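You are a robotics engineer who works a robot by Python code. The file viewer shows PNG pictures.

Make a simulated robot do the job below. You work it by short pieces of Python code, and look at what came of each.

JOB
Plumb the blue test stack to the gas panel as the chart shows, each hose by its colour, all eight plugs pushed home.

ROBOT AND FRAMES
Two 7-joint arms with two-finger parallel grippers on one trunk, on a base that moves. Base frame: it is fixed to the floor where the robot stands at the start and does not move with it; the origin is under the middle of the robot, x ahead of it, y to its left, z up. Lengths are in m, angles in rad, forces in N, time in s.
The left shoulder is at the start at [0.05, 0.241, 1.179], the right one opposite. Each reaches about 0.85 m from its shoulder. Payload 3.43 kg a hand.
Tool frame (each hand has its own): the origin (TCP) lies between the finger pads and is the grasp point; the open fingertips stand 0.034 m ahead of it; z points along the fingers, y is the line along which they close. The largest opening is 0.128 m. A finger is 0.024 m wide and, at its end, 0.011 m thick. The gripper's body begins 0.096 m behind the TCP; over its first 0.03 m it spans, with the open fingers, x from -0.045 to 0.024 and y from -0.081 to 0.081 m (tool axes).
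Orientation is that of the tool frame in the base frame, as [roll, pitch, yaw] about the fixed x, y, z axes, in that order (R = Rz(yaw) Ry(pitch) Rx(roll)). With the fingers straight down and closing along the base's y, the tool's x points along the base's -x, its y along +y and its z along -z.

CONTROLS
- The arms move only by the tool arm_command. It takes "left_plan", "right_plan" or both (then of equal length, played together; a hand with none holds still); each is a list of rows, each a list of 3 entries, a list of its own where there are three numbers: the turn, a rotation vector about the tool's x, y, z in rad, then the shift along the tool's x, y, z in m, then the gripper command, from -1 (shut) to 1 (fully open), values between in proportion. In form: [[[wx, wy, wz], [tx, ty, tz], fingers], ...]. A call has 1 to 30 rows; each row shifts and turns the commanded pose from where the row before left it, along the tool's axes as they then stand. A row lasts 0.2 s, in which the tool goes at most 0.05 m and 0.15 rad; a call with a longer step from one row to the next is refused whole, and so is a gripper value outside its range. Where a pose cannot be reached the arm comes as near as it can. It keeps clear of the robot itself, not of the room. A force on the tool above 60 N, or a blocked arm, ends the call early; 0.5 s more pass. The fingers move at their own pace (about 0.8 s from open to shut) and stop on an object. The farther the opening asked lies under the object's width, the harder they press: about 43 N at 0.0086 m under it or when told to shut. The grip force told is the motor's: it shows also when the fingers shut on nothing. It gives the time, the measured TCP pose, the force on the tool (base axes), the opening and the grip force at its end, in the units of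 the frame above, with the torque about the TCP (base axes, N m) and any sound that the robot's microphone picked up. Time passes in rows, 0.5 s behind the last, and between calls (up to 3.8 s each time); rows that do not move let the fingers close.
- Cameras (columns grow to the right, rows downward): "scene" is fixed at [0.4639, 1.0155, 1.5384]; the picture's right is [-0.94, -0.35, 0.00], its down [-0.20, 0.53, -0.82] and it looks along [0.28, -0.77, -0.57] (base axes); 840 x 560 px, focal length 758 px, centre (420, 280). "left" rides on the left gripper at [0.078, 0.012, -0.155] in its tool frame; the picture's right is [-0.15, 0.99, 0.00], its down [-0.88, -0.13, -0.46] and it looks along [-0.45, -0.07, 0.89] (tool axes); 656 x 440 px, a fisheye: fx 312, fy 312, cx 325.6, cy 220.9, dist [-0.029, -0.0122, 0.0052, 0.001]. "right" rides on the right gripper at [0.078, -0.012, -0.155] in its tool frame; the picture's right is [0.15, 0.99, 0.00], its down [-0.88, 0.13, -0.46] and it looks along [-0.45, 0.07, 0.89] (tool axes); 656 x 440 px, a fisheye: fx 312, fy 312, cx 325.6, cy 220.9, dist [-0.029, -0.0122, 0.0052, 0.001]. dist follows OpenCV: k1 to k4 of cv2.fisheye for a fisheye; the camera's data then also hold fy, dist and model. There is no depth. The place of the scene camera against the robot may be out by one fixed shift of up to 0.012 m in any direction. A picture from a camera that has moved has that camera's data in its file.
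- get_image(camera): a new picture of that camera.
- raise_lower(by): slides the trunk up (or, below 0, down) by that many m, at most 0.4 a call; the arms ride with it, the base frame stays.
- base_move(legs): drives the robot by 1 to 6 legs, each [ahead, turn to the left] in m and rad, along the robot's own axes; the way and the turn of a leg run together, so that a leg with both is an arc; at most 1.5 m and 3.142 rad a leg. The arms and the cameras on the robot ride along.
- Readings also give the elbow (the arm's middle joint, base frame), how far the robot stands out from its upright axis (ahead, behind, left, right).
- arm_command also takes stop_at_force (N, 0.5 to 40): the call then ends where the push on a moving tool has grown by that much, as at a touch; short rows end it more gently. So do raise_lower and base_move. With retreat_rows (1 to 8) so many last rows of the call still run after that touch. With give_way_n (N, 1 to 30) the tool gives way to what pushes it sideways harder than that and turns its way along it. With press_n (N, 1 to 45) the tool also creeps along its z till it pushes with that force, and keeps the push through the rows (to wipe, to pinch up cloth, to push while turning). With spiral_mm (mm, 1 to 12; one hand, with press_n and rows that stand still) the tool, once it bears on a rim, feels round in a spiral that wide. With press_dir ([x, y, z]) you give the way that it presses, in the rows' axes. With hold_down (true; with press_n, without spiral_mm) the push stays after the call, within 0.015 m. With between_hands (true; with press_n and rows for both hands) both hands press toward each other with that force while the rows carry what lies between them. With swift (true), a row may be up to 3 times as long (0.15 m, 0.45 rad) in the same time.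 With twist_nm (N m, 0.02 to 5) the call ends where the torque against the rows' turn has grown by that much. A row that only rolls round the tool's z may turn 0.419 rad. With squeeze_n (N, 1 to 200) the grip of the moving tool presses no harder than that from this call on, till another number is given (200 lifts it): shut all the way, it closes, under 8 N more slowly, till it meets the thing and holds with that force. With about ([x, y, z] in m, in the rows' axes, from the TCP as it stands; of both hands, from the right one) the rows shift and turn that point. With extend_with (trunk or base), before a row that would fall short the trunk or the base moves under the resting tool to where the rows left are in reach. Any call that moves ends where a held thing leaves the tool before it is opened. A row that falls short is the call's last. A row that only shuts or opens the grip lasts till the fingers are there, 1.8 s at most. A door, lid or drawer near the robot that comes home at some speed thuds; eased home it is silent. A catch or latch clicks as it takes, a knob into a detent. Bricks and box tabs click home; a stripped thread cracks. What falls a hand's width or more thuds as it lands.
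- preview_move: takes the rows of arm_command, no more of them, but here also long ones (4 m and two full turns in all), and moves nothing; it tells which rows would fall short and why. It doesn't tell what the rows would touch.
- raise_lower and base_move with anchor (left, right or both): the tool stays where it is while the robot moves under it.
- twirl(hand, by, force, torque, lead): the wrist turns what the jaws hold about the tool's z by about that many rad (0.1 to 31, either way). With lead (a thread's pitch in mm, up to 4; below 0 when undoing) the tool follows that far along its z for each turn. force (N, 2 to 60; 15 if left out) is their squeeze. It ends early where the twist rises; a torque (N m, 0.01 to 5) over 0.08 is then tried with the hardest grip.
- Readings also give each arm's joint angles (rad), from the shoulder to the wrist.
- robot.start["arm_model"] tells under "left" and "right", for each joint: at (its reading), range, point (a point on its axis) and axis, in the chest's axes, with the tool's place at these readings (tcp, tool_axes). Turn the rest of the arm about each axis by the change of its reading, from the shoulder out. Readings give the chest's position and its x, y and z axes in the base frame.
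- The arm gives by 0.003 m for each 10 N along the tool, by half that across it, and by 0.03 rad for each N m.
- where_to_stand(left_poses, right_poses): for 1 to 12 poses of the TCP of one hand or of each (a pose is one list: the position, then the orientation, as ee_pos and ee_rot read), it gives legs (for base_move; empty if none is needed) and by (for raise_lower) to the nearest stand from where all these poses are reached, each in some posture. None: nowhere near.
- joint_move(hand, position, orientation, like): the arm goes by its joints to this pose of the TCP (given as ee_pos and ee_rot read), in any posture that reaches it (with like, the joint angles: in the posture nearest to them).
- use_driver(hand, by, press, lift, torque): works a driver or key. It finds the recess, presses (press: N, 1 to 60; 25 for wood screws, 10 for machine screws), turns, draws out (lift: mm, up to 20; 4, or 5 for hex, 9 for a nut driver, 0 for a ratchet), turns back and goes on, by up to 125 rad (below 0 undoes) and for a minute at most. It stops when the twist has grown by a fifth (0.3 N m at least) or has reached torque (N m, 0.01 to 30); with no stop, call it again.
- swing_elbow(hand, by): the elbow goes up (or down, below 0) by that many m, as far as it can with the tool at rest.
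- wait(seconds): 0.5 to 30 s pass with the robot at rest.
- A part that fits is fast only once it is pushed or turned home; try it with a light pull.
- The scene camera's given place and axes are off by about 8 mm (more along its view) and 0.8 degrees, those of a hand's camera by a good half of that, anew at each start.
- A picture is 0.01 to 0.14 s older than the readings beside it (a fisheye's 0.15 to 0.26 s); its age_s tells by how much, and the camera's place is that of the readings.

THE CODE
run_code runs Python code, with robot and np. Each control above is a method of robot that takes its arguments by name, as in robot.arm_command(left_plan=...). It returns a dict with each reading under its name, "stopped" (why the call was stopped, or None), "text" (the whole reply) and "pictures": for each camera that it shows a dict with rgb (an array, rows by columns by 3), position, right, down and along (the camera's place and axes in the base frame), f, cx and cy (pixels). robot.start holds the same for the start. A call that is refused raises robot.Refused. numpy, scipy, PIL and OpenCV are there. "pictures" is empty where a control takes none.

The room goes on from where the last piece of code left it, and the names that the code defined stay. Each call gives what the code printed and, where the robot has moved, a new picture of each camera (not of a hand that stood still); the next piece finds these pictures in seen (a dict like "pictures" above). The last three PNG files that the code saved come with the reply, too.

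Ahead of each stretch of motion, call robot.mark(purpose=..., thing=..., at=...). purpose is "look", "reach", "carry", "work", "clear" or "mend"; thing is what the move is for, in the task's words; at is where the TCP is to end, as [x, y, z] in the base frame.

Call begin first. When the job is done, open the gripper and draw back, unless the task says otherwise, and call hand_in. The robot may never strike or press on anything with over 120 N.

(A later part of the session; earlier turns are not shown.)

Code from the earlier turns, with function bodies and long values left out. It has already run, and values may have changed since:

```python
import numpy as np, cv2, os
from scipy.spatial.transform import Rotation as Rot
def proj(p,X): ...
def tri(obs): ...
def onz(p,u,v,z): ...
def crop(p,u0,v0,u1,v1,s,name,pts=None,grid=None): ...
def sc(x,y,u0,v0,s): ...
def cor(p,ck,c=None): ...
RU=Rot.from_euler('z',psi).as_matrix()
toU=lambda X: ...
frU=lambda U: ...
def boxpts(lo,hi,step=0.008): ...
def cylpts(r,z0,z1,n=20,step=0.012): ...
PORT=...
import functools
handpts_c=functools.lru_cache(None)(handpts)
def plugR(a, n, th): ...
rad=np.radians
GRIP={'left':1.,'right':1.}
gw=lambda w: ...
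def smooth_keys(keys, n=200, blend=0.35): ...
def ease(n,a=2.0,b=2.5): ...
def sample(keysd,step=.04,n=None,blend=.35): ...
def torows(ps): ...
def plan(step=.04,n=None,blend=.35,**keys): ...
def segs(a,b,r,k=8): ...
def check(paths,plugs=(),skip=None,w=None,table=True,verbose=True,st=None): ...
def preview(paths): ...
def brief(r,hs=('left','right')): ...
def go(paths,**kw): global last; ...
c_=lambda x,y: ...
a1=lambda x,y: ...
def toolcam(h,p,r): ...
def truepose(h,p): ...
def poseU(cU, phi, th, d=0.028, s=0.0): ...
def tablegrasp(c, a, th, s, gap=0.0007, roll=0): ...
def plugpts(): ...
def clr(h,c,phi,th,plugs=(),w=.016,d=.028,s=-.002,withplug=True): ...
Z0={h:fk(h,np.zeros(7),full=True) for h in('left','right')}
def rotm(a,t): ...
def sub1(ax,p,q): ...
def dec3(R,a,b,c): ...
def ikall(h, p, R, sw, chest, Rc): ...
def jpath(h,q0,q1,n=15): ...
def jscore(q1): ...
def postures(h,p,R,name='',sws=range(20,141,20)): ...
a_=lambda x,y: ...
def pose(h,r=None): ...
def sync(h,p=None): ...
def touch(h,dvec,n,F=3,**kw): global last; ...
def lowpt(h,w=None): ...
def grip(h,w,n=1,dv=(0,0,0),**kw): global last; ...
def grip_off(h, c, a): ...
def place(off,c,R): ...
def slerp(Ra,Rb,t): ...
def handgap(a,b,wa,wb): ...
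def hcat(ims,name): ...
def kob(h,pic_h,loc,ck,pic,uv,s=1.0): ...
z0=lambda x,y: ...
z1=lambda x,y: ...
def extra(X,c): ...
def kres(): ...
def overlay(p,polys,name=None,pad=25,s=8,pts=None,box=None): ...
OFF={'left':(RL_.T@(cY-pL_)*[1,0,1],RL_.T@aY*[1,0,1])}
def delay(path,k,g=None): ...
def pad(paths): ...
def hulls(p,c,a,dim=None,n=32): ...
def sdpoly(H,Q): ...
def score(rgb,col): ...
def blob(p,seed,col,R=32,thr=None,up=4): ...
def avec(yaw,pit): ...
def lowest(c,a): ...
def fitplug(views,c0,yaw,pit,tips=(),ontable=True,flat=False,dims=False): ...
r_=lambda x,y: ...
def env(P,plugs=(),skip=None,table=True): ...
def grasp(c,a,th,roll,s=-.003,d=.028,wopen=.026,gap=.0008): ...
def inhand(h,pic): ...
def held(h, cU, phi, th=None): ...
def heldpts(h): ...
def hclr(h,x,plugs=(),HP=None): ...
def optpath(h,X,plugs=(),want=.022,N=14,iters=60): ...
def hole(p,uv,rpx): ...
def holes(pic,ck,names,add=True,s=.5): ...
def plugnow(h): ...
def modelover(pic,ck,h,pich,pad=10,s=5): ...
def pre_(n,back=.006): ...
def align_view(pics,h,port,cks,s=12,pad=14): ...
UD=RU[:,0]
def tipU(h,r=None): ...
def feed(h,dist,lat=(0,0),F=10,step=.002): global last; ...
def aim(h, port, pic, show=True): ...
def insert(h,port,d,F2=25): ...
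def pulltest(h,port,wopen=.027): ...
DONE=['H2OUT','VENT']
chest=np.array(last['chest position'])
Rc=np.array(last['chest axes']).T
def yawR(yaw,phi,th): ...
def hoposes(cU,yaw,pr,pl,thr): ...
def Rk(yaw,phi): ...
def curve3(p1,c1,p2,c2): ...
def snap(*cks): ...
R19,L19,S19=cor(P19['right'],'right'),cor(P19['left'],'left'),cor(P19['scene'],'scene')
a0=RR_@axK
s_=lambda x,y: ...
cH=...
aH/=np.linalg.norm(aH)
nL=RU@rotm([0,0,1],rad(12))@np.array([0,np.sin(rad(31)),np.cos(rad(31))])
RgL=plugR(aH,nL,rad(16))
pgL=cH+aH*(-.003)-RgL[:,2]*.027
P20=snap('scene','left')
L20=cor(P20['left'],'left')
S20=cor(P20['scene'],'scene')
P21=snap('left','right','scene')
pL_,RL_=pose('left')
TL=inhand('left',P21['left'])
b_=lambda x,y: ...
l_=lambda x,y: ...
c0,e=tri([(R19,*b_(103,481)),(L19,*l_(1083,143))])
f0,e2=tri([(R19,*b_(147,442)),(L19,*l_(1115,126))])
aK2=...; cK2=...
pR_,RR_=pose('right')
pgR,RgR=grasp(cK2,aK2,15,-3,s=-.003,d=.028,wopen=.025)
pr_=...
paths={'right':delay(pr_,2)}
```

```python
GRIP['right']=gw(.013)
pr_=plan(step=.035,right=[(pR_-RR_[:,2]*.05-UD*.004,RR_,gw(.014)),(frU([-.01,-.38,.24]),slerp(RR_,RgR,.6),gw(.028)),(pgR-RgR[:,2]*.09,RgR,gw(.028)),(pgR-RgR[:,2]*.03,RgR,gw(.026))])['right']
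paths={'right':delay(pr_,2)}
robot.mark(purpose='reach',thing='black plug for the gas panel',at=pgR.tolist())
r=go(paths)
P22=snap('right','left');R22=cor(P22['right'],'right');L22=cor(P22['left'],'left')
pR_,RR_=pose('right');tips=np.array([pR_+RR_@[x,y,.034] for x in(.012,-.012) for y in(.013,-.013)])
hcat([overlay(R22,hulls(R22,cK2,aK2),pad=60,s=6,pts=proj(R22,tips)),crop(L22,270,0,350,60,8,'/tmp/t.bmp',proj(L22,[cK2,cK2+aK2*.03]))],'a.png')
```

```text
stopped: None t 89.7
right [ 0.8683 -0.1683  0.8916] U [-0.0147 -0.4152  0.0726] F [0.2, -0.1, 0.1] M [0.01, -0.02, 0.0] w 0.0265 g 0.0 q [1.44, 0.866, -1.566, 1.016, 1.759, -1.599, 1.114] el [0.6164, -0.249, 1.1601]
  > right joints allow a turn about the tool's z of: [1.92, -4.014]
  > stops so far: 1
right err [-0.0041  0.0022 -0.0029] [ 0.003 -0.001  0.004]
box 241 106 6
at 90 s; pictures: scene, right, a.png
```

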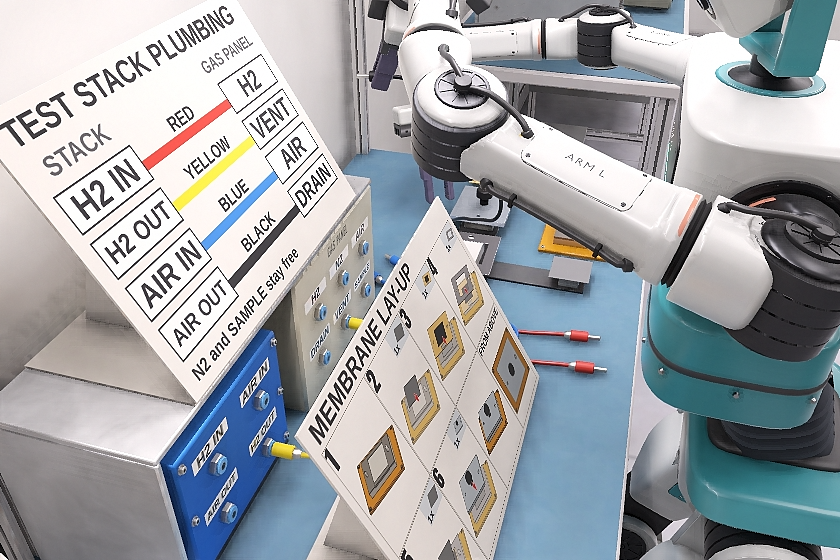

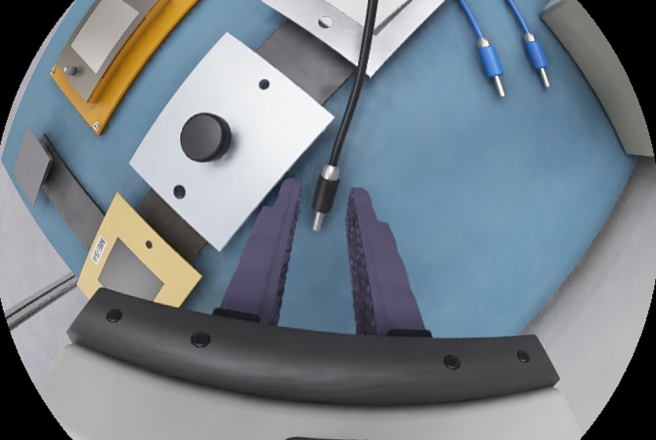

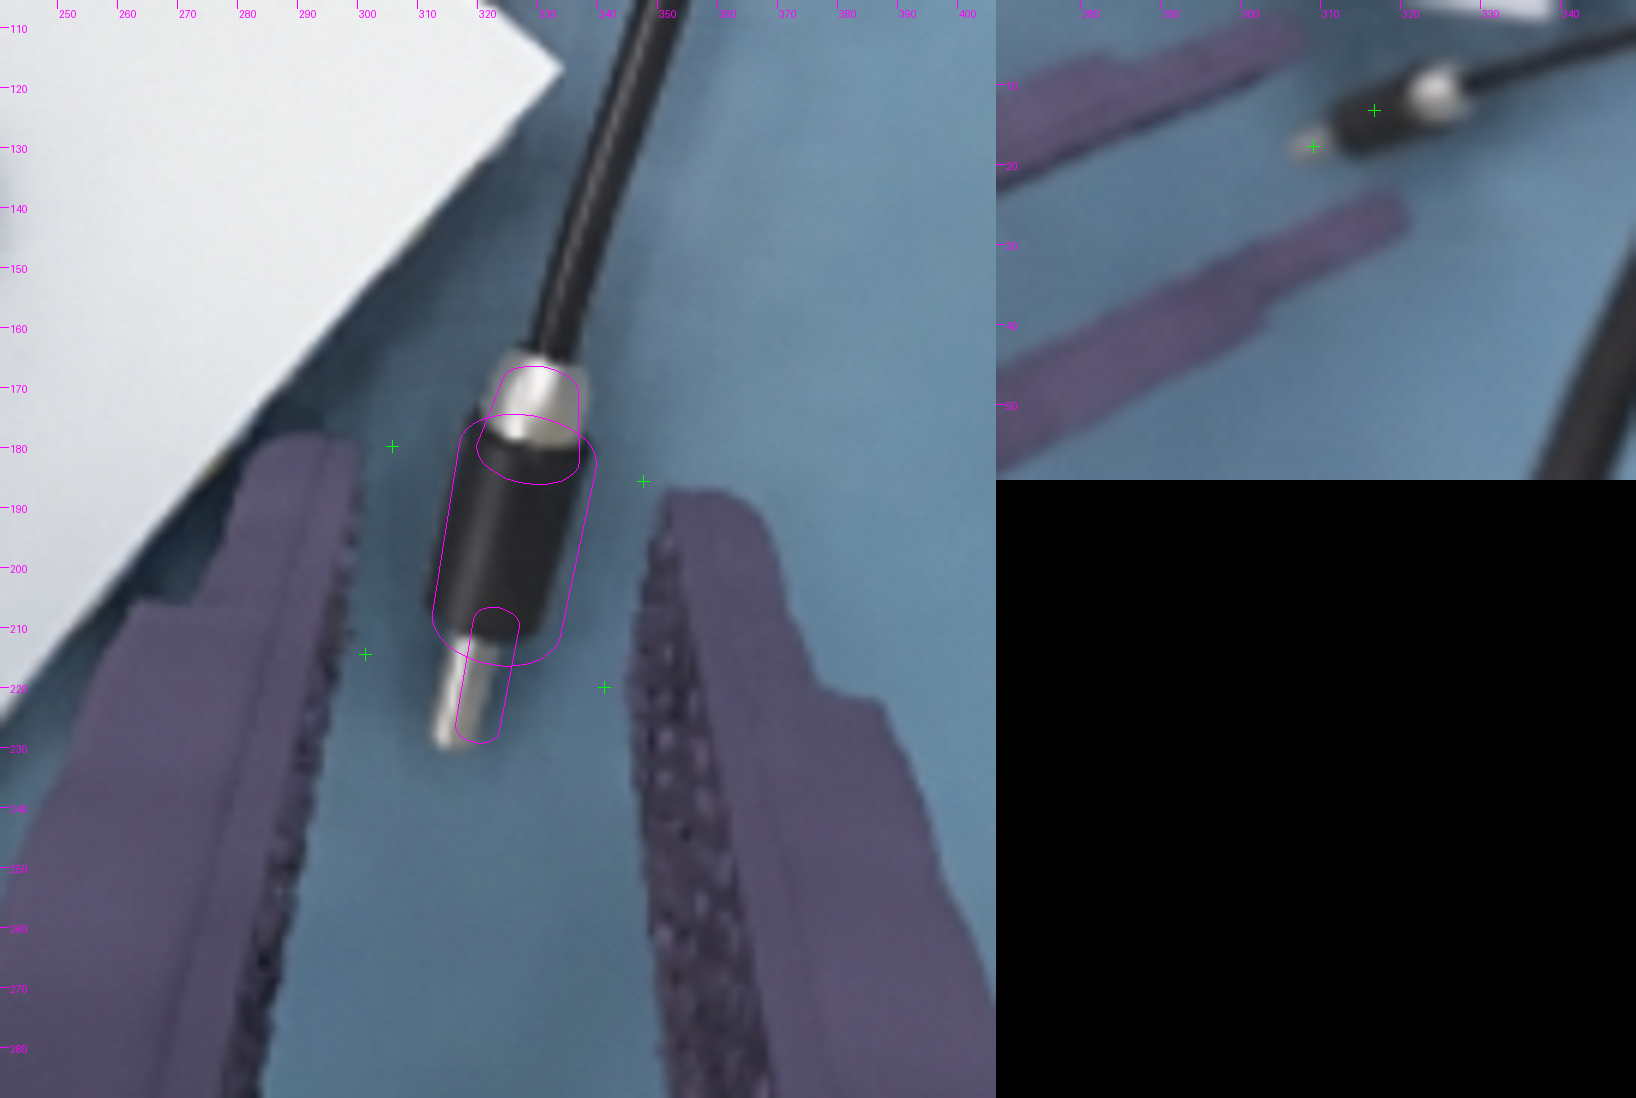

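```python
r_=lambda x,y:sc(x,y,241,106,6);l_=lambda x,y:sc(x-996,y,270,0,8)
cK2,aK2,_=fitplug([(R22,blob(R22,r_(507,540),'black',R=26))],cK2,np.radians(-55),-.35,tips=[(R22,r_(458,738),None,.5),(R22,r_(547,358),-.0215,.7),(L22,l_(1383,113),0,.7),(L22,l_(1438,93),-.018,.7),(L22,l_(1297,148),None,1.)])
curve3(R22,[r_(560,300),r_(600,160),r_(660,10)],L22,[l_(1470,82),l_(1550,60),l_(1636,38),l_(1750,5)])
X,e=onz(R22,*r_(563,68),.85),0;print('plate corner',toU(X),toU(onz(R22,219,250,.85)))
hcat([overlay(R22,hulls(R22,cK2,aK2),pad=10,s=9),overlay(L22,hulls(L22,cK2,aK2),pad=8,s=14)],'a.png')
print(RR_.T@(cK2-pR_),RR_.T@aK2)
```

```text
c [ 0.8616 -0.1621  0.8304] U [-0.021  -0.4085  0.0114] yaw -57.7 pitch -15.1 dims [0.0125 0.0078 0.03  ] cost 20.0 sd [0.0002 0.0002 0.0007 0.012  0.0358]
(333.8333333333333, 155.5) [ 0.8482 -0.1382  0.7475] U [-0.033  -0.3839 -0.0715] 0.0000
(340.5, 132.16666666666666) [ 0.8368 -0.1185  0.7613] U [-0.0431 -0.3635 -0.0577] 0.0002
(350.5, 107.16666666666667) [ 0.829  -0.1019  0.805 ] U [-0.0499 -0.3465 -0.014 ] 0.0003
plate corner [-0.0511 -0.3658  0.031 ] [-0.0516 -0.4872  0.031 ]
box 300 152 9
box 298 0 14
[-0.0054  0.0012  0.0613] [-0.9973 -0.0716  0.0133]
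at 90 s; pictures: a.png
```

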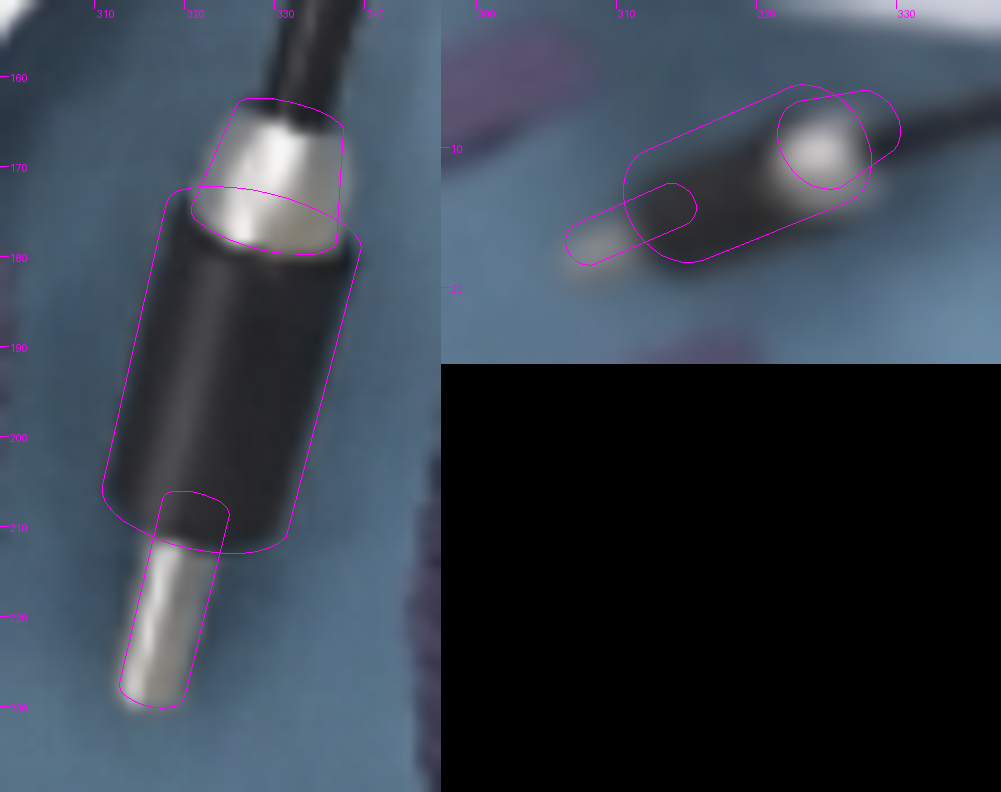

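```python
aK2=avec(np.radians(-57.7),np.radians(-16.5));cK2=cK2+[0,0,.0003]
pgR,RgR=grasp(cK2,aK2,14.5,-3,s=-.003,d=.028,wopen=.023);pgR=pgR+RgR[:,1]*.001*np.sign(RgR[:,1]@UD)
f,b=handpts_c('right',.023);print(min(v.min() for v in env(toU(f@RgR.T+pgR),table=False).values()),RgR.T@(cK2-pgR))
r=go(plan(step=.018,right=[(pgR-RgR[:,2]*.017,RgR,gw(.023))]))
P23=snap('right');R23=cor(P23['right'],'right');pR_,RR_=pose('right');print(RR_.T@(cK2-pR_))
hcat([overlay(R23,hulls(R23,cK2,aK2),pad=60,s=6)],'a.png')
```

```text
0.0026424779216345576 [-0.0029 -0.001   0.0288]
stopped: None t 91.5
right [ 0.8634 -0.1572  0.8787] U [-0.019  -0.4038  0.0597] F [0.3, 0.8, 0.6] M [0.01, -0.01, 0.01] w 0.0229 g 0.1 q [1.527, 0.941, -1.712, 1.325, 1.618, -1.445, 1.424] el [0.6022, -0.2653, 1.1628]
  > right joints allow a turn about the tool's z of: [1.571, -4.363]
  > stops so far: 1
right err [-0.0003  0.002   0.0023] [ 0.003 -0.002 -0.002]
[-0.0028 -0.002   0.0481]
box 247 105 6
at 92 s; pictures: scene, right, a.png
```

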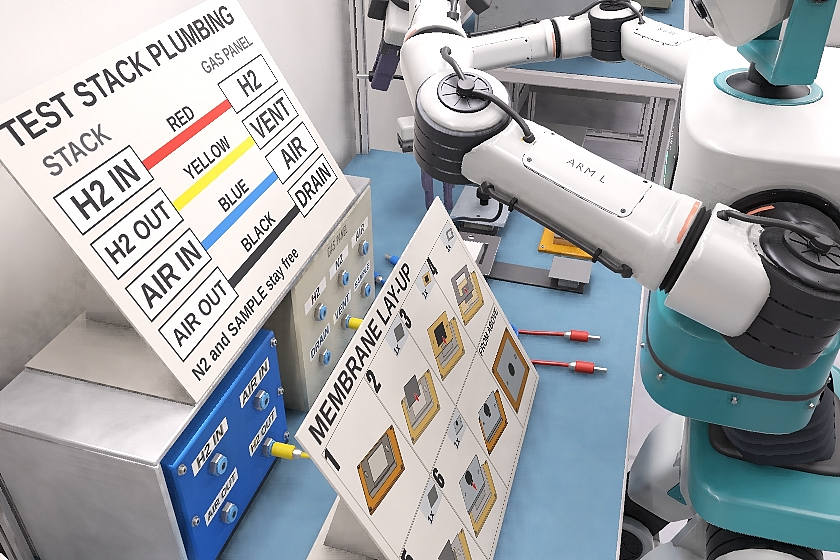

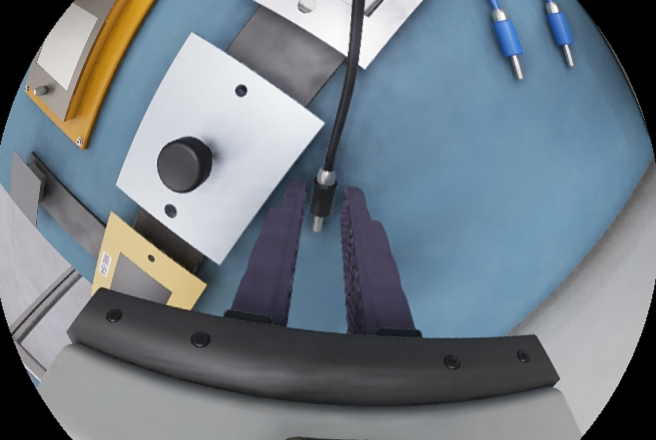

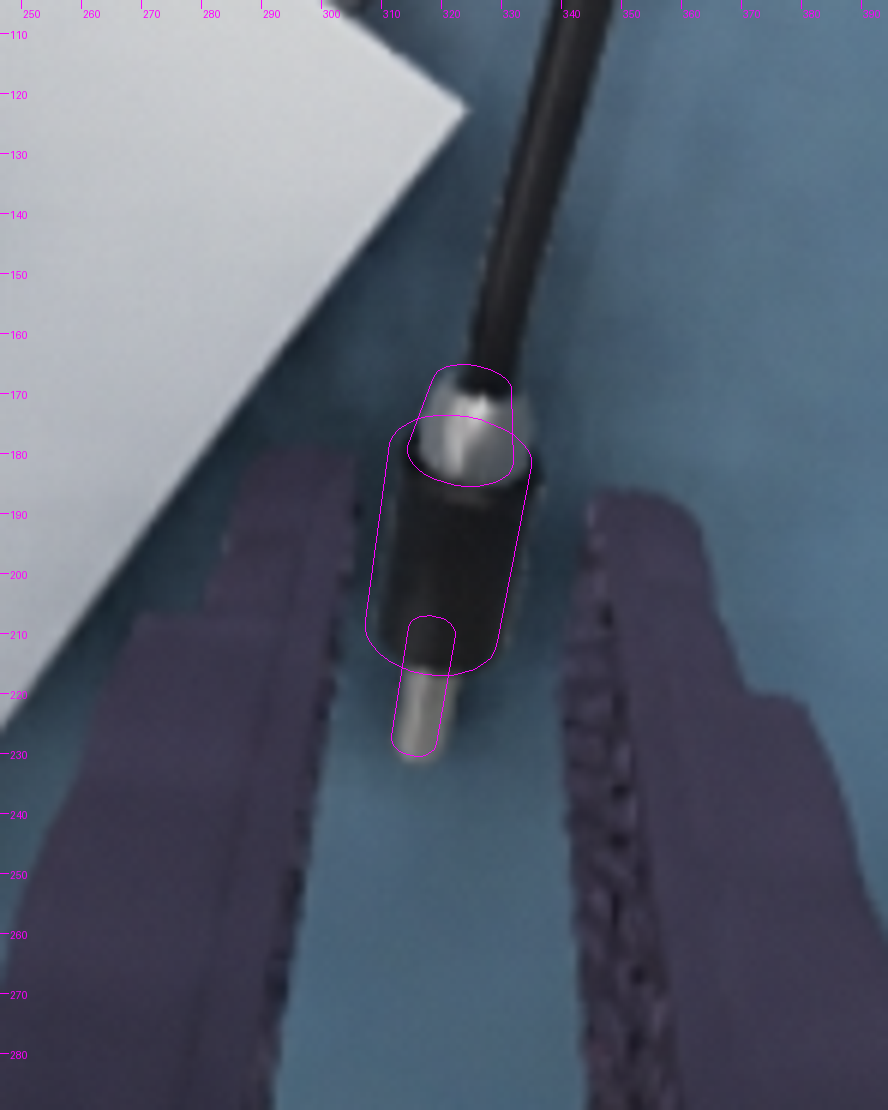

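```python
r=touch('right',RR_[:,2]*.0195,5,2.5);print(lowpt('right'))
if not r['stopped']: r=grip('right',0,squeeze_n=200)
P24=snap('right');pR_,RR_=pose('right');off=RR_.T@(cK2-pR_);print(off,RR_.T@aK2)
OFF['right']=(off*[1,0,1],RR_.T@aK2*[1,0,1]);T=inhand('right',P24['right'])
hcat([overlay(T,hulls(T,*OFF['right']),pad=20,s=8)],'a.png')
```

```text
stopped: None t 92.9
right [ 0.8652 -0.1577  0.8578] U [-0.0172 -0.4044  0.0388] F [0.7, -0.5, -0.1] M [0.01, 0.02, -0.03] w 0.0229 g 0.1 q [1.489, 0.934, -1.714, 1.312, 1.606, -1.408, 1.419] el [0.6045, -0.2668, 1.1577]
  > right joints allow a turn about the tool's z of: [1.571, -4.363]
  > stops so far: 1
0.8225288158701664
stopped: None t 93.7
right [ 0.8652 -0.1577  0.8577] U [-0.0172 -0.4044  0.0387] F [-0.4, 0.3, 0.2] M [-0.01, 0.01, 0.01] w 0.0142 g 42.9 q [1.489, 0.934, -1.714, 1.312, 1.606, -1.407, 1.419] el [0.6045, -0.2668, 1.1577]
  > right joints allow a turn about the tool's z of: [1.571, -4.363]
  > stops so far: 1
[-0.0029 -0.0014  0.0279] [-0.9688  0.0014  0.2477]
box 288 155 8
at 94 s; pictures: scene, right, a.png
```

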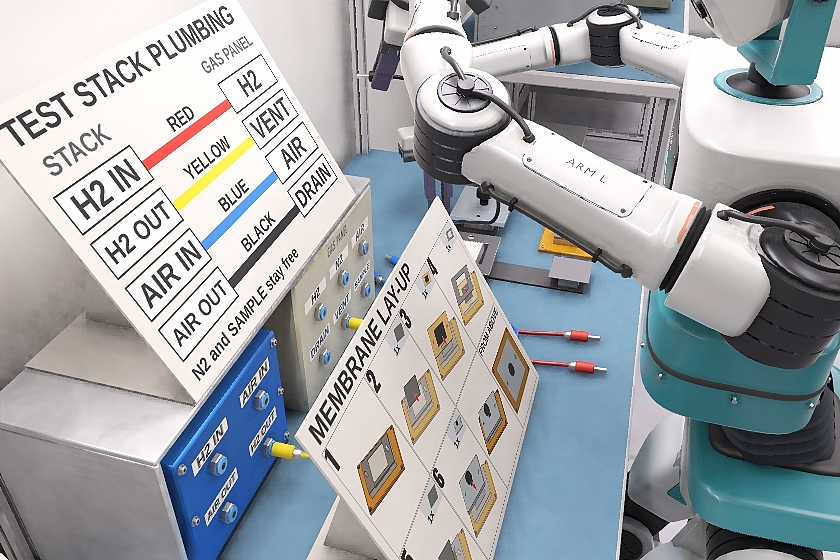

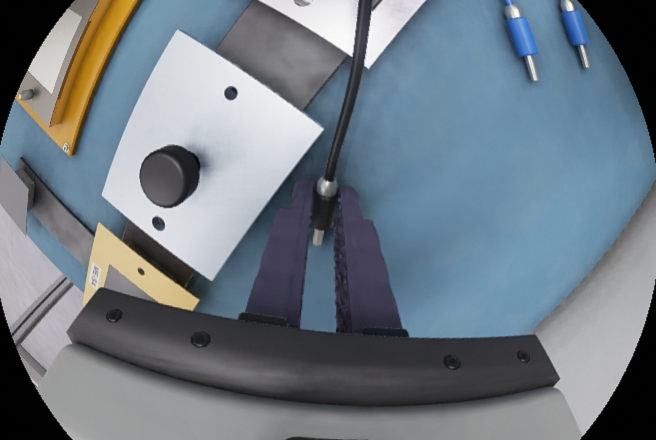

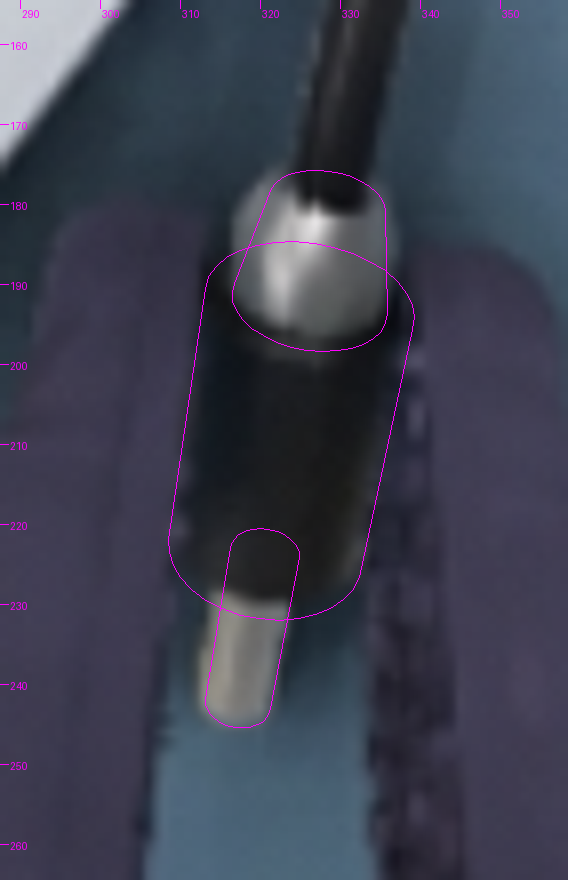

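```python
def handpts(h,w):
    f=[]
    for s in(1,-1):
        for z in np.linspace(.034,-.096,18):
            hw=np.interp(z,[-.096,-.04,.034],[.015,.015,.012]);th=np.interp(z,[-.096,-.03,0,.005,.034],[.02,.02,.016,.012,.011])
            for x in(-hw,0,hw):
                for y in(0,th): f.append([x,s*(w/2+y),z])
    cy=.012 if h=='left' else -.012
    cam=boxpts([-.013,-.013,-.026],[.013,.013,.001])@Rot.from_euler('y',-0.47).as_matrix().T+[.078,cy,-.155]
    body=np.vstack([boxpts([-.024,-.077,-.138],[.024,.077,-.096],.01),boxpts([-.045,-.025,-.145],[-.024,.025,-.096]),cylpts(.036,-.138,-.2),cylpts(.042,-.2,-.27),cam,boxpts([.03,cy-.006,-.186],[.08,cy+.006,-.166])])
    return np.array(f),body
handpts_c=functools.lru_cache(None)(handpts)
def insclr(h,port,phi,plugs,th=None):
    out=[]
    for u,w in((-.0365,.015),(-.013,.024)):
        p,R=held(h,[u,*PORT[port]],phi,th);f,b=handpts_c(h,w);D=env(toU(b@R.T+p),plugs);Df=env(toU(f@R.T+p),plugs,skip=port);Df.pop('unit')
        D.update({'f'+k:v for k,v in Df.items()});k=min(D,key=lambda k:D[k].min());out.append('%.3f %s'%(D[k].min(),k))
    return out
for phi in(-56,-53,-50,-47,-44): print(phi,insclr('right','DRAIN',phi,DONE))
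for phi in(34,38,42,46,50): print(phi,insclr('left','AIROUT',phi,DONE))
ZLk=optpath('left',[[-.04,.09,.18,17,8],[-.04,.2,.19,26,6],[-.042,.31,.16,38,6],[-.04,.345,.10,42,10],[-.038,.343,.062,42,15]],plugs=DONE,N=10)
ZRk=optpath('right',[[-.05,-.12,.16,-50,14],[-.044,-.02,.135,-50,12],[-.039,.07,.064,-50,14]],plugs=DONE,N=8,want=.016)
```

```text
-56 ['0.012 fplugs', '0.004 fplugs']
-53 ['0.016 fplugs', '0.008 fplugs']
-50 ['0.015 card', '0.010 ports']
-47 ['0.009 card', '0.010 ports']
-44 ['0.004 card', '0.010 ports']
34 ['0.019 card', '0.017 fports']
38 ['0.027 card', '0.017 fports']
42 ['0.029 card', '0.018 fports']
46 ['0.030 card', '0.019 unit']
50 ['0.026 left', '0.021 unit']
[-0.04  0.09  0.18 17.    8.  ] 0.022 unit
[-0.042  0.128  0.179 20.327  6.673] 0.024 unit
[-0.044  0.166  0.177 23.638  5.441] 0.026 unit
[-0.045  0.202  0.173 26.911  4.414] 0.027 unit
[-0.046  0.237  0.167 30.109  3.736] 0.025 ports
[-0.046  0.268  0.157 33.166  3.61 ] 0.022 ports
[-0.045  0.295  0.141 35.975  4.312] 0.021 card
[-0.042  0.315  0.117 38.473  6.239] 0.021 card
[-0.039  0.33   0.09  40.384  9.887] 0.021 card
[-0.038  0.343  0.062 42.    15.   ] 0.008 ports
[ -0.05  -0.12   0.16 -50.    14.  ] 0.032 unit
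[ -0.049  -0.092   0.148 -49.994  14.005] 0.020 ports
[ -0.047  -0.065   0.135 -49.989  14.01 ] 0.017 ports
[ -0.046  -0.037   0.123 -49.986  14.014] 0.028 unit
[ -0.044  -0.01    0.109 -49.984  14.015] 0.017 ports
[ -0.043   0.017   0.095 -49.986  14.014] 0.016 plugs
[ -0.041   0.044   0.08  -49.992  14.008] 0.019 plugs
[ -0.039   0.07    0.064 -50.     14.   ] 0.009 ports
at 94 s; pictures: none, as the robot has not moved
```

```python
P_=snap('left');pR_,RR_=pose('right');pL_,RL_=pose('left')
Rend=held('right',[-.047,-.19,.18],-51)
kR=[(pR_+[.008,0,.09],slerp(RR_,Rend[1],.1),-1),(frU([-.015,-.35,.22]),slerp(RR_,Rend[1],.55),-1),(*Rend,-1)]
kL=[(*held('left',[-.015,-.15,.30],24,14),-1),(*held('left',[-.04,-.07,.205],15,10),-1),(*held('left',[-.04,0,.18],14,8),-1)]+[(*held('left',z[:3],z[3],z[4]),-1) for z in ZLk[:2]]
paths=plan(step=.026,right=kR,left=kL,blend=.5);check(paths,plugs=DONE,w=.015,table=False,verbose=False);preview(paths)
for a,b in list(zip(paths['left'],paths['right']))[::2]:
    cl,cr=toU(a[0]+a[1]@OFF['left'][0]),toU(b[0]+b[1]@OFF['right'][0]);print(cl.round(3),cr.round(3),'%.3f'%np.linalg.norm(cl-cr),'%.3f'%handgap(a,b,.015,.015))
check({'left':paths['left']},plugs=DONE,w=.015)
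```

```text
right min body 0.067 fing 0.006 arm 0.161 ikerr 0.0000 end q [ 1.39  1.25 -1.41  1.88  2.17 -0.88  0.49] elbow [ 0.5189 -0.3184  1.1602]
left min body 0.032 fing 0.036 arm 0.023 ikerr 0.0000 end q [ 1.41  0.84 -1.15  1.82  1.64 -1.53  1.  ] elbow [0.5768 0.6738 1.1506]
21 rows: every row is in reach
[ 0.025 -0.221  0.333] [-0.02  -0.408  0.012] 0.375 0.125
[ 0.013 -0.199  0.323] [-0.016 -0.407  0.044] 0.349 0.142
[-0.005 -0.167  0.306] [-0.011 -0.404  0.09 ] 0.321 0.155
[-0.019 -0.136  0.281] [-0.008 -0.392  0.122] 0.302 0.192
[-0.028 -0.107  0.249] [-0.007 -0.375  0.146] 0.288 0.212
[-0.037 -0.077  0.216] [-0.008 -0.355  0.167] 0.284 0.216
[-0.04  -0.04   0.194] [-0.011 -0.33   0.181] 0.292 0.229
[-0.04   0.002  0.183] [-0.017 -0.3    0.188] 0.303 0.253
[-0.04   0.045  0.18 ] [-0.026 -0.264  0.187] 0.310 0.268
[-0.04   0.088  0.18 ] [-0.037 -0.226  0.183] 0.314 0.274
[-0.042  0.123  0.179] [-0.046 -0.195  0.18 ] 0.318 0.279
l 0 [ 0.011 -0.211  0.355] body 0.121 pchart fing 0.118 pchart arm 0.075 ribs e 0.000 [ 1.8  -0.19 -1.21  1.01  1.34 -1.4   1.54]
l 1 [ 0.008 -0.204  0.352] body 0.120 pchart fing 0.113 pchart arm 0.072 ribs e 0.000 [ 1.79 -0.17 -1.21  1.04  1.36 -1.41  1.52]
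l 2 [-0.    -0.189  0.345] body 0.116 pchart fing 0.103 pchart arm 0.066 ribs e 0.000 [ 1.77 -0.12 -1.2   1.11  1.38 -1.43  1.48]
l 3 [-0.009 -0.172  0.338] body 0.113 pchart fing 0.091 unit arm 0.061 ribs e 0.000 [ 1.75 -0.07 -1.19  1.18  1.41 -1.46  1.44]
l 4 [-0.016 -0.156  0.329] body 0.111 pchart fing 0.081 unit arm 0.055 ribs e 0.000 [ 1.73 -0.02 -1.19  1.24  1.44 -1.49  1.4 ]
l 5 [-0.023 -0.141  0.319] body 0.109 pchart fing 0.071 pchart arm 0.051 ribs e 0.000 [ 1.71  0.02 -1.19  1.3   1.46 -1.51  1.37]
l 6 [-0.029 -0.126  0.305] body 0.102 card fing 0.059 pchart arm 0.047 ribs e 0.000 [ 1.69  0.06 -1.2   1.35  1.47 -1.53  1.36]
l 7 [-0.034 -0.112  0.29 ] body 0.090 card fing 0.048 unit arm 0.043 ribs e 0.000 [ 1.66  0.1  -1.21  1.4   1.47 -1.55  1.36]
l 8 [-0.038 -0.098  0.274] body 0.077 card fing 0.039 unit arm 0.040 ribs e 0.000 [ 1.64  0.14 -1.23  1.45  1.47 -1.56  1.36]
l 9 [-0.042 -0.085  0.257] body 0.064 card fing 0.036 unit arm 0.039 ribs e 0.000 [ 1.62  0.17 -1.25  1.5   1.47 -1.56  1.36]
l 10 [-0.045 -0.07   0.242] body 0.052 card fing 0.038 unit arm 0.040 ribs e 0.000 [ 1.59  0.21 -1.26  1.54  1.47 -1.57  1.36]
l 11 [-0.047 -0.052  0.23 ] body 0.044 card fing 0.041 unit arm 0.043 ribs e 0.000 [ 1.57  0.25 -1.27  1.58  1.47 -1.57  1.35]
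l 12 [-0.048 -0.033  0.22 ] body 0.038 card fing 0.043 unit arm 0.041 ribs e 0.000 [ 1.55  0.31 -1.27  1.62  1.47 -1.58  1.33]
l 13 [-0.048 -0.012  0.213] body 0.035 card fing 0.043 unit arm 0.042 ribs e 0.000 [ 1.53  0.37 -1.27  1.66  1.48 -1.58  1.31]
l 14 [-0.048  0.009  0.209] body 0.034 card fing 0.043 unit arm 0.039 ribs e 0.000 [ 1.52  0.43 -1.26  1.7   1.49 -1.58  1.28]
l 15 [-0.048  0.03   0.206] body 0.033 card fing 0.043 unit arm 0.040 ribs e 0.000 [ 1.5   0.5  -1.25  1.73  1.51 -1.57  1.25]
l 16 [-0.048  0.052  0.206] body 0.033 card fing 0.043 unit arm 0.040 ribs e 0.000 [ 1.49  0.57 -1.24  1.76  1.52 -1.57  1.21]
l 17 [-0.048  0.074  0.206] body 0.032 card fing 0.041 ports arm 0.039 ribs e 0.000 [ 1.47  0.63 -1.22  1.79  1.54 -1.56  1.17]
l 18 [-0.048  0.096  0.206] body 0.032 card fing 0.043 card arm 0.038 ribs e 0.000 [ 1.46  0.7  -1.2   1.81  1.56 -1.55  1.12]
l 19 [-0.048  0.118  0.205] body 0.032 card fing 0.043 card arm 0.033 ribs e 0.000 [ 1.43  0.77 -1.17  1.82  1.6  -1.54  1.06]
l 20 [-0.049  0.132  0.204] body 0.032 card fing 0.043 card arm 0.026 ribs e 0.000 [ 1.42  0.82 -1.16  1.82  1.63 -1.53  1.02]
l 21 [-0.049  0.138  0.204] body 0.032 card fing 0.043 card arm 0.023 ribs e 0.000 [ 1.41  0.84 -1.15  1.82  1.64 -1.53  1.  ]
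left min body 0.032 fing 0.036 arm 0.023 ikerr 0.0000 end q [ 1.41  0.84 -1.15  1.82  1.64 -1.53  1.  ] elbow [0.5768 0.6738 1.1506]
at 94 s; pictures: scene
```

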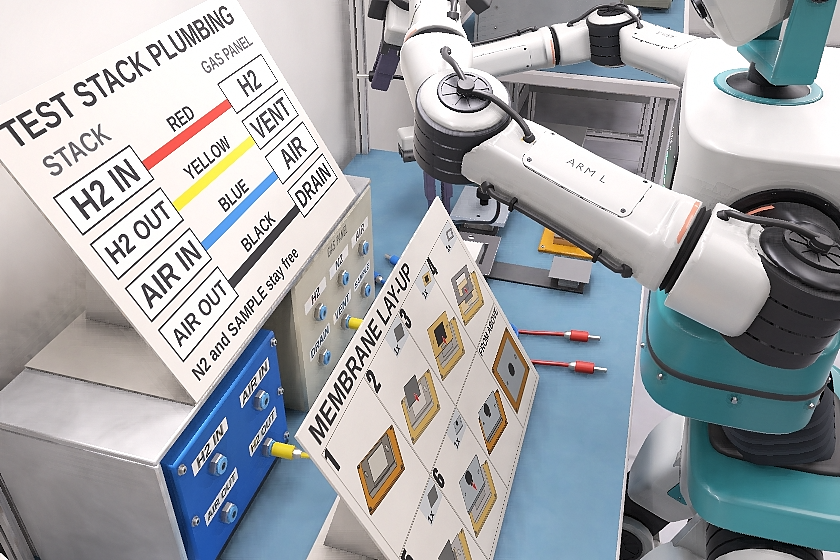

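```python
def sdrib(P,v):
    T=np.array([[-.269,0],[-.087,0],[-.149,.212]]);Q=P[:,[0,2]];d=np.full(len(P),-9.);e=np.full(len(P),9.)
    for i in range(3):
        a,b=T[i],T[(i+1)%3];L=np.linalg.norm(b-a);t=(b-a)/L;d=np.maximum(d,(Q-a)@np.array([t[1],-t[0]]));e=np.minimum(e,np.linalg.norm(Q-a-np.outer(np.clip((Q-a)@t,0,L),t),axis=1))
    d=np.where(d>0,e,d);dv=np.abs(P[:,1]-v)-.003
    return np.hypot(np.maximum(d,0),np.maximum(dv,0))+np.minimum(np.maximum(d,dv),0)
check(paths,plugs=DONE,w=.015,table=False,verbose=False)
kL2=[(*held('left',z[:3],z[3],z[4]),-1) for z in ZLk[2:-1]]+[(*held('left',pre_('AIROUT'),42),-1)]
check({'left':paths['left']+sample({'left':[kL[-1]]+kL2},step=.025)['left'][1:]},plugs=DONE,w=.015,verbose=False)
```

```text
right min body 0.067 fing 0.006 arm 0.161 ikerr 0.0000 end q [ 1.39  1.25 -1.41  1.88  2.17 -0.88  0.49] elbow [ 0.5189 -0.3184  1.1602]
left min body 0.032 fing 0.036 arm 0.052 ikerr 0.0000 end q [ 1.41  0.84 -1.15  1.82  1.64 -1.53  1.  ] elbow [0.5768 0.6738 1.1506]
left min body 0.018 fing 0.027 arm 0.043 ikerr 0.0000 end q [ 0.84  1.35 -1.06  1.49  2.21 -1.05 -0.06] elbow [0.4218 0.7477 1.1294]
at 94 s; pictures: none, as the robot has not moved
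```

```python
robot.mark(purpose='carry',thing='black hose',at=kL[-1][0].tolist())
r=go(paths)
```

```text
stopped: None t 99.1
right [0.813  0.0348 1.0143] U [-0.0576 -0.2091  0.1953] F [0.1, -0.2, -0.2] M [-0.02, 0.01, 0.01] w 0.0142 g 42.9 q [1.372, 1.25, -1.396, 1.887, 2.161, -0.887, 0.496] el [0.5199, -0.3157, 1.1612]
left [0.8031 0.3817 1.0244] U [-0.0463  0.1378  0.2054] F [-0.4, -1.4, -0.4] M [-0.01, -0.01, 0.09] w 0.0144 g 42.5 q [1.407, 0.833, -1.148, 1.813, 1.637, -1.529, 0.998] el [0.5796, 0.6704, 1.1479]
  > left joints allow a turn about the tool's z of: [4.014, -1.92]
  > right joints allow a turn about the tool's z of: [2.618, -3.491]
  > stops so far: 1
right err [-0.0009  0.0013 -0.0013] [-0.004  0.     0.001]
left err [0.0027 0.0003 0.0012] [-0.001  0.003 -0.003]
at 99 s; pictures: scene, right, left
```

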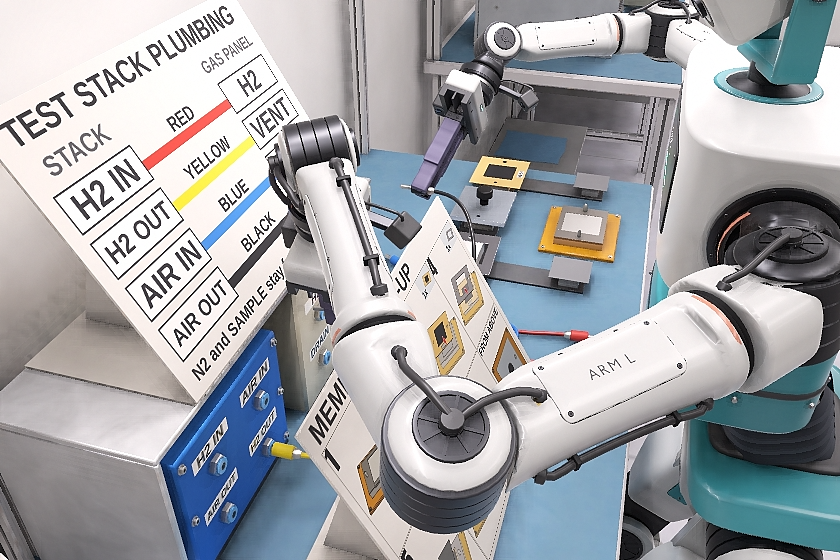

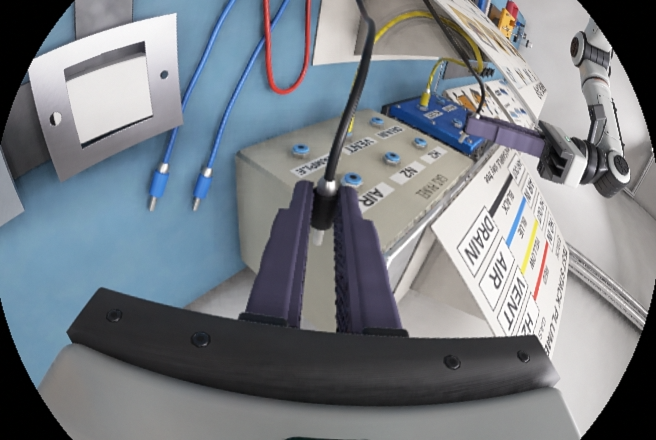

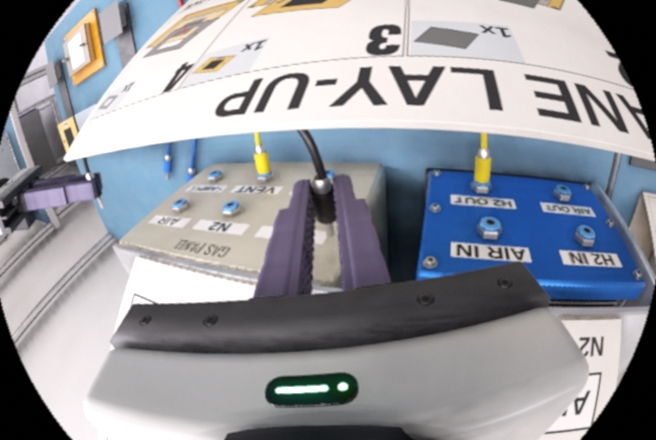

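```python
P25=snap('scene','left','right');S25,L25,R25=[cor(P25[k],k) for k in('scene','left','right')]
hcat([overlay(L25,hulls(L25,*plugnow('right')),pad=10,s=11),overlay(S25,hulls(S25,*plugnow('right')),pad=8,s=12),overlay(R25,hulls(R25,*plugnow('left')),pad=10,s=11)],'a.png')
crop(R25,290,0,520,170,6,'b.png')
```

```text
box 72 162 11
box 391 172 12
box 447 101 11
at 99 s; pictures: a.png, b.png
```

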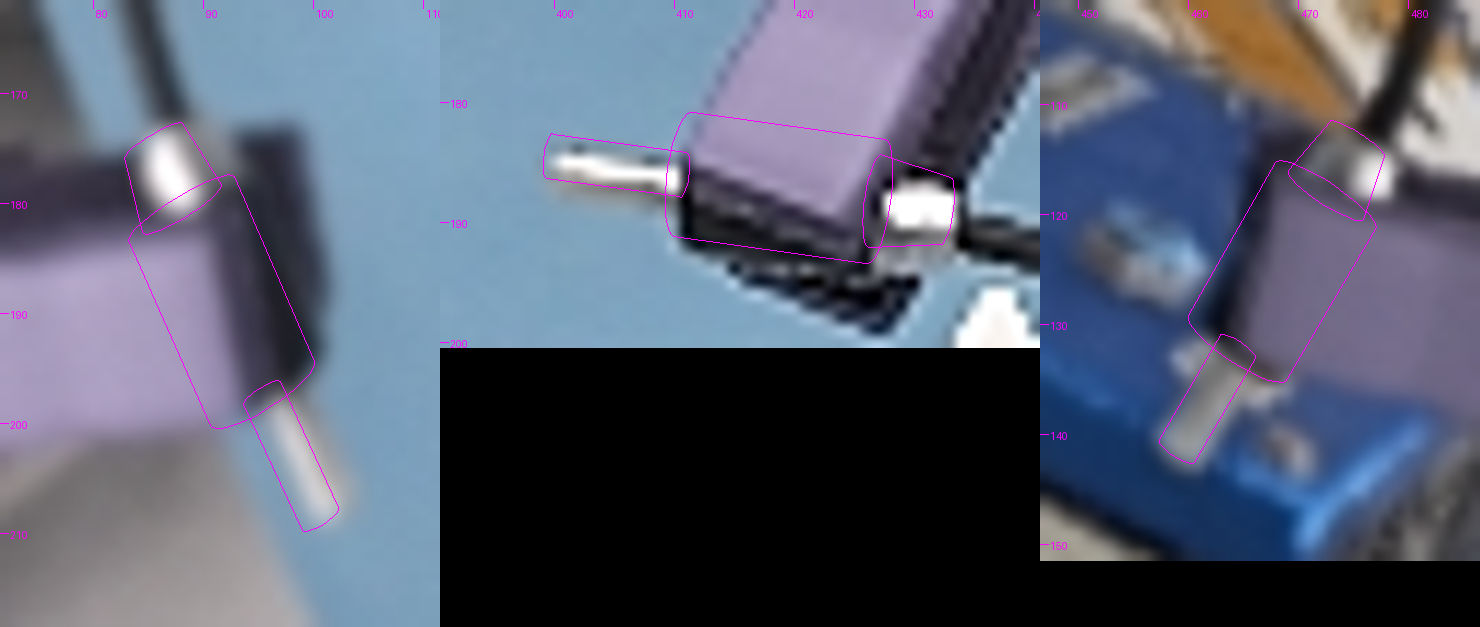

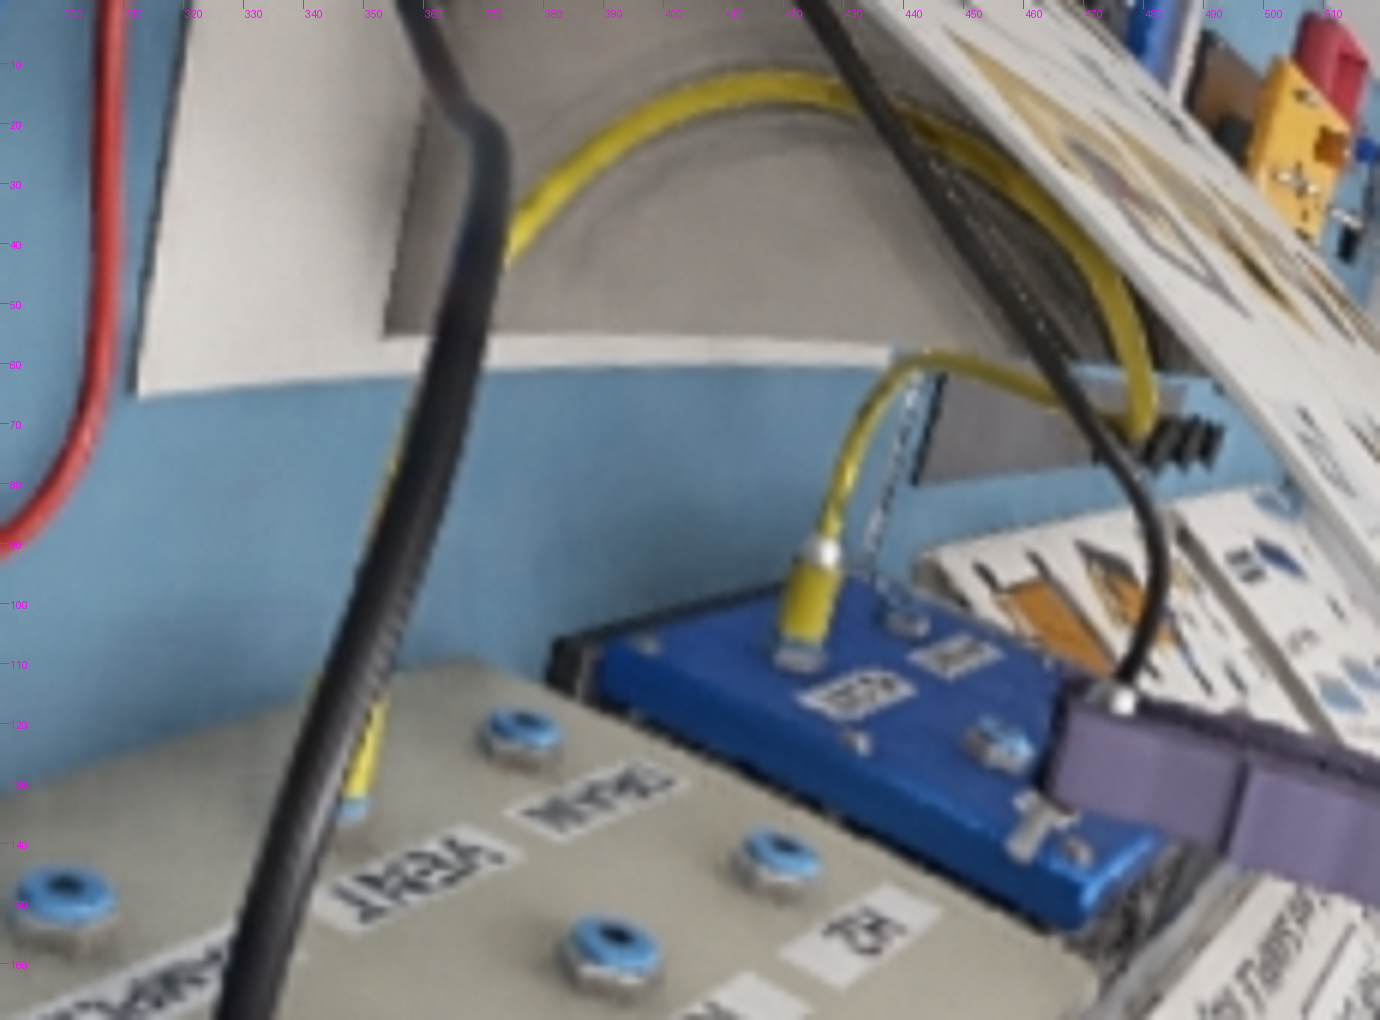

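```python
OFF['right']=(np.array([-.0029,0,.0289]),np.array([-np.cos(rad(15)),0,np.sin(rad(15))]))
kR2=[(*held('right',z[:3],-52,z[4]),-1) for z in ZRk[:-1]]+[(*held('right',[-.0385,.066,.067],-52,14.5),-1),(*held('right',pre_('DRAIN',.0055),-52),-1)]
pl_=plan(step=.024,left=kL2,blend=.5)['left'];pr_=plan(step=.02,right=kR2,blend=.5)['right']
paths=pad({'left':pl_,'right':delay(pr_,2)});check(paths,plugs=DONE,w=.015,verbose=False);preview(paths)
for a,b in list(zip(paths['left'],paths['right']))[::2]:
    cl,cr=toU(a[0]+a[1]@OFF['left'][0]),toU(b[0]+b[1]@OFF['right'][0]);print(cl.round(3),cr.round(3),'%.3f'%np.linalg.norm(cl-cr))
check({'right':paths['right'][-9:]},plugs=DONE,w=.015)
```

```text
left min body 0.018 fing 0.027 arm 0.043 ikerr 0.0000 end q [ 0.83  1.36 -1.06  1.49  2.21 -1.05 -0.07] elbow [0.422  0.748  1.1302]
right min body 0.018 fing 0.016 arm 0.050 ikerr 0.0000 end q [ 1.29  0.52 -1.69  1.74  1.26 -0.43  1.4 ] elbow [ 0.6656 -0.1588  1.0987]
19 rows: every row is in reach
[-0.04   0.128  0.179] [-0.047 -0.187  0.18 ] 0.315
[-0.043  0.157  0.177] [-0.047 -0.187  0.18 ] 0.344
[-0.045  0.201  0.173] [-0.048 -0.163  0.173] 0.364
[-0.046  0.245  0.164] [-0.05  -0.125  0.161] 0.371
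[-0.046  0.286  0.146] [-0.049 -0.089  0.146] 0.375
[-0.041  0.316  0.114] [-0.047 -0.054  0.13 ] 0.370
[-0.038  0.335  0.074] [-0.045 -0.019  0.113] 0.356
[-0.036  0.341  0.055] [-0.043  0.016  0.095] 0.327
[-0.036  0.341  0.055] [-0.04   0.05   0.076] 0.292
[-0.036  0.341  0.055] [-0.037  0.076  0.059] 0.265
r 0 [-0.056 -0.058  0.139] body 0.046 unit fing 0.038 ports arm 0.114 unit e 0.000 [ 1.38  0.89 -1.59  1.94  1.73 -0.56  0.96]
r 1 [-0.055 -0.04   0.13 ] body 0.045 unit fing 0.035 ports arm 0.101 unit e 0.000 [ 1.38  0.84 -1.62  1.92  1.67 -0.53  1.03]
r 2 [-0.054 -0.023  0.121] body 0.036 card fing 0.026 plugs arm 0.089 unit e 0.000 [ 1.37  0.78 -1.64  1.9   1.6  -0.5   1.09]
r 3 [-0.053 -0.006  0.112] body 0.031 card fing 0.016 plugs arm 0.079 unit e 0.000 [ 1.37  0.73 -1.66  1.87  1.54 -0.48  1.16]
r 4 [-0.051  0.011  0.103] body 0.026 card fing 0.017 plugs arm 0.071 unit e 0.000 [ 1.36  0.67 -1.68  1.84  1.47 -0.46  1.22]
r 5 [-0.05   0.028  0.093] body 0.024 card fing 0.018 plugs arm 0.066 unit e 0.000 [ 1.34  0.62 -1.69  1.81  1.41 -0.44  1.28]
r 6 [-0.048  0.045  0.083] body 0.029 card fing 0.018 plugs arm 0.062 card e 0.000 [ 1.32  0.56 -1.7   1.78  1.33 -0.43  1.35]
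r 7 [-0.047  0.055  0.075] body 0.020 card fing 0.017 plugs arm 0.053 card e 0.000 [ 1.3   0.53 -1.7   1.75  1.28 -0.43  1.39]
r 8 [-0.046  0.058  0.073] body 0.018 card fing 0.017 plugs arm 0.050 card e 0.000 [ 1.3   0.52 -1.7   1.74  1.26 -0.42  1.4 ]
right min body 0.018 fing 0.016 arm 0.050 ikerr 0.0000 end q [ 1.3   0.52 -1.7   1.74  1.26 -0.42  1.4 ] elbow [ 0.6663 -0.1585  1.1006]
at 99 s; pictures: scene
```

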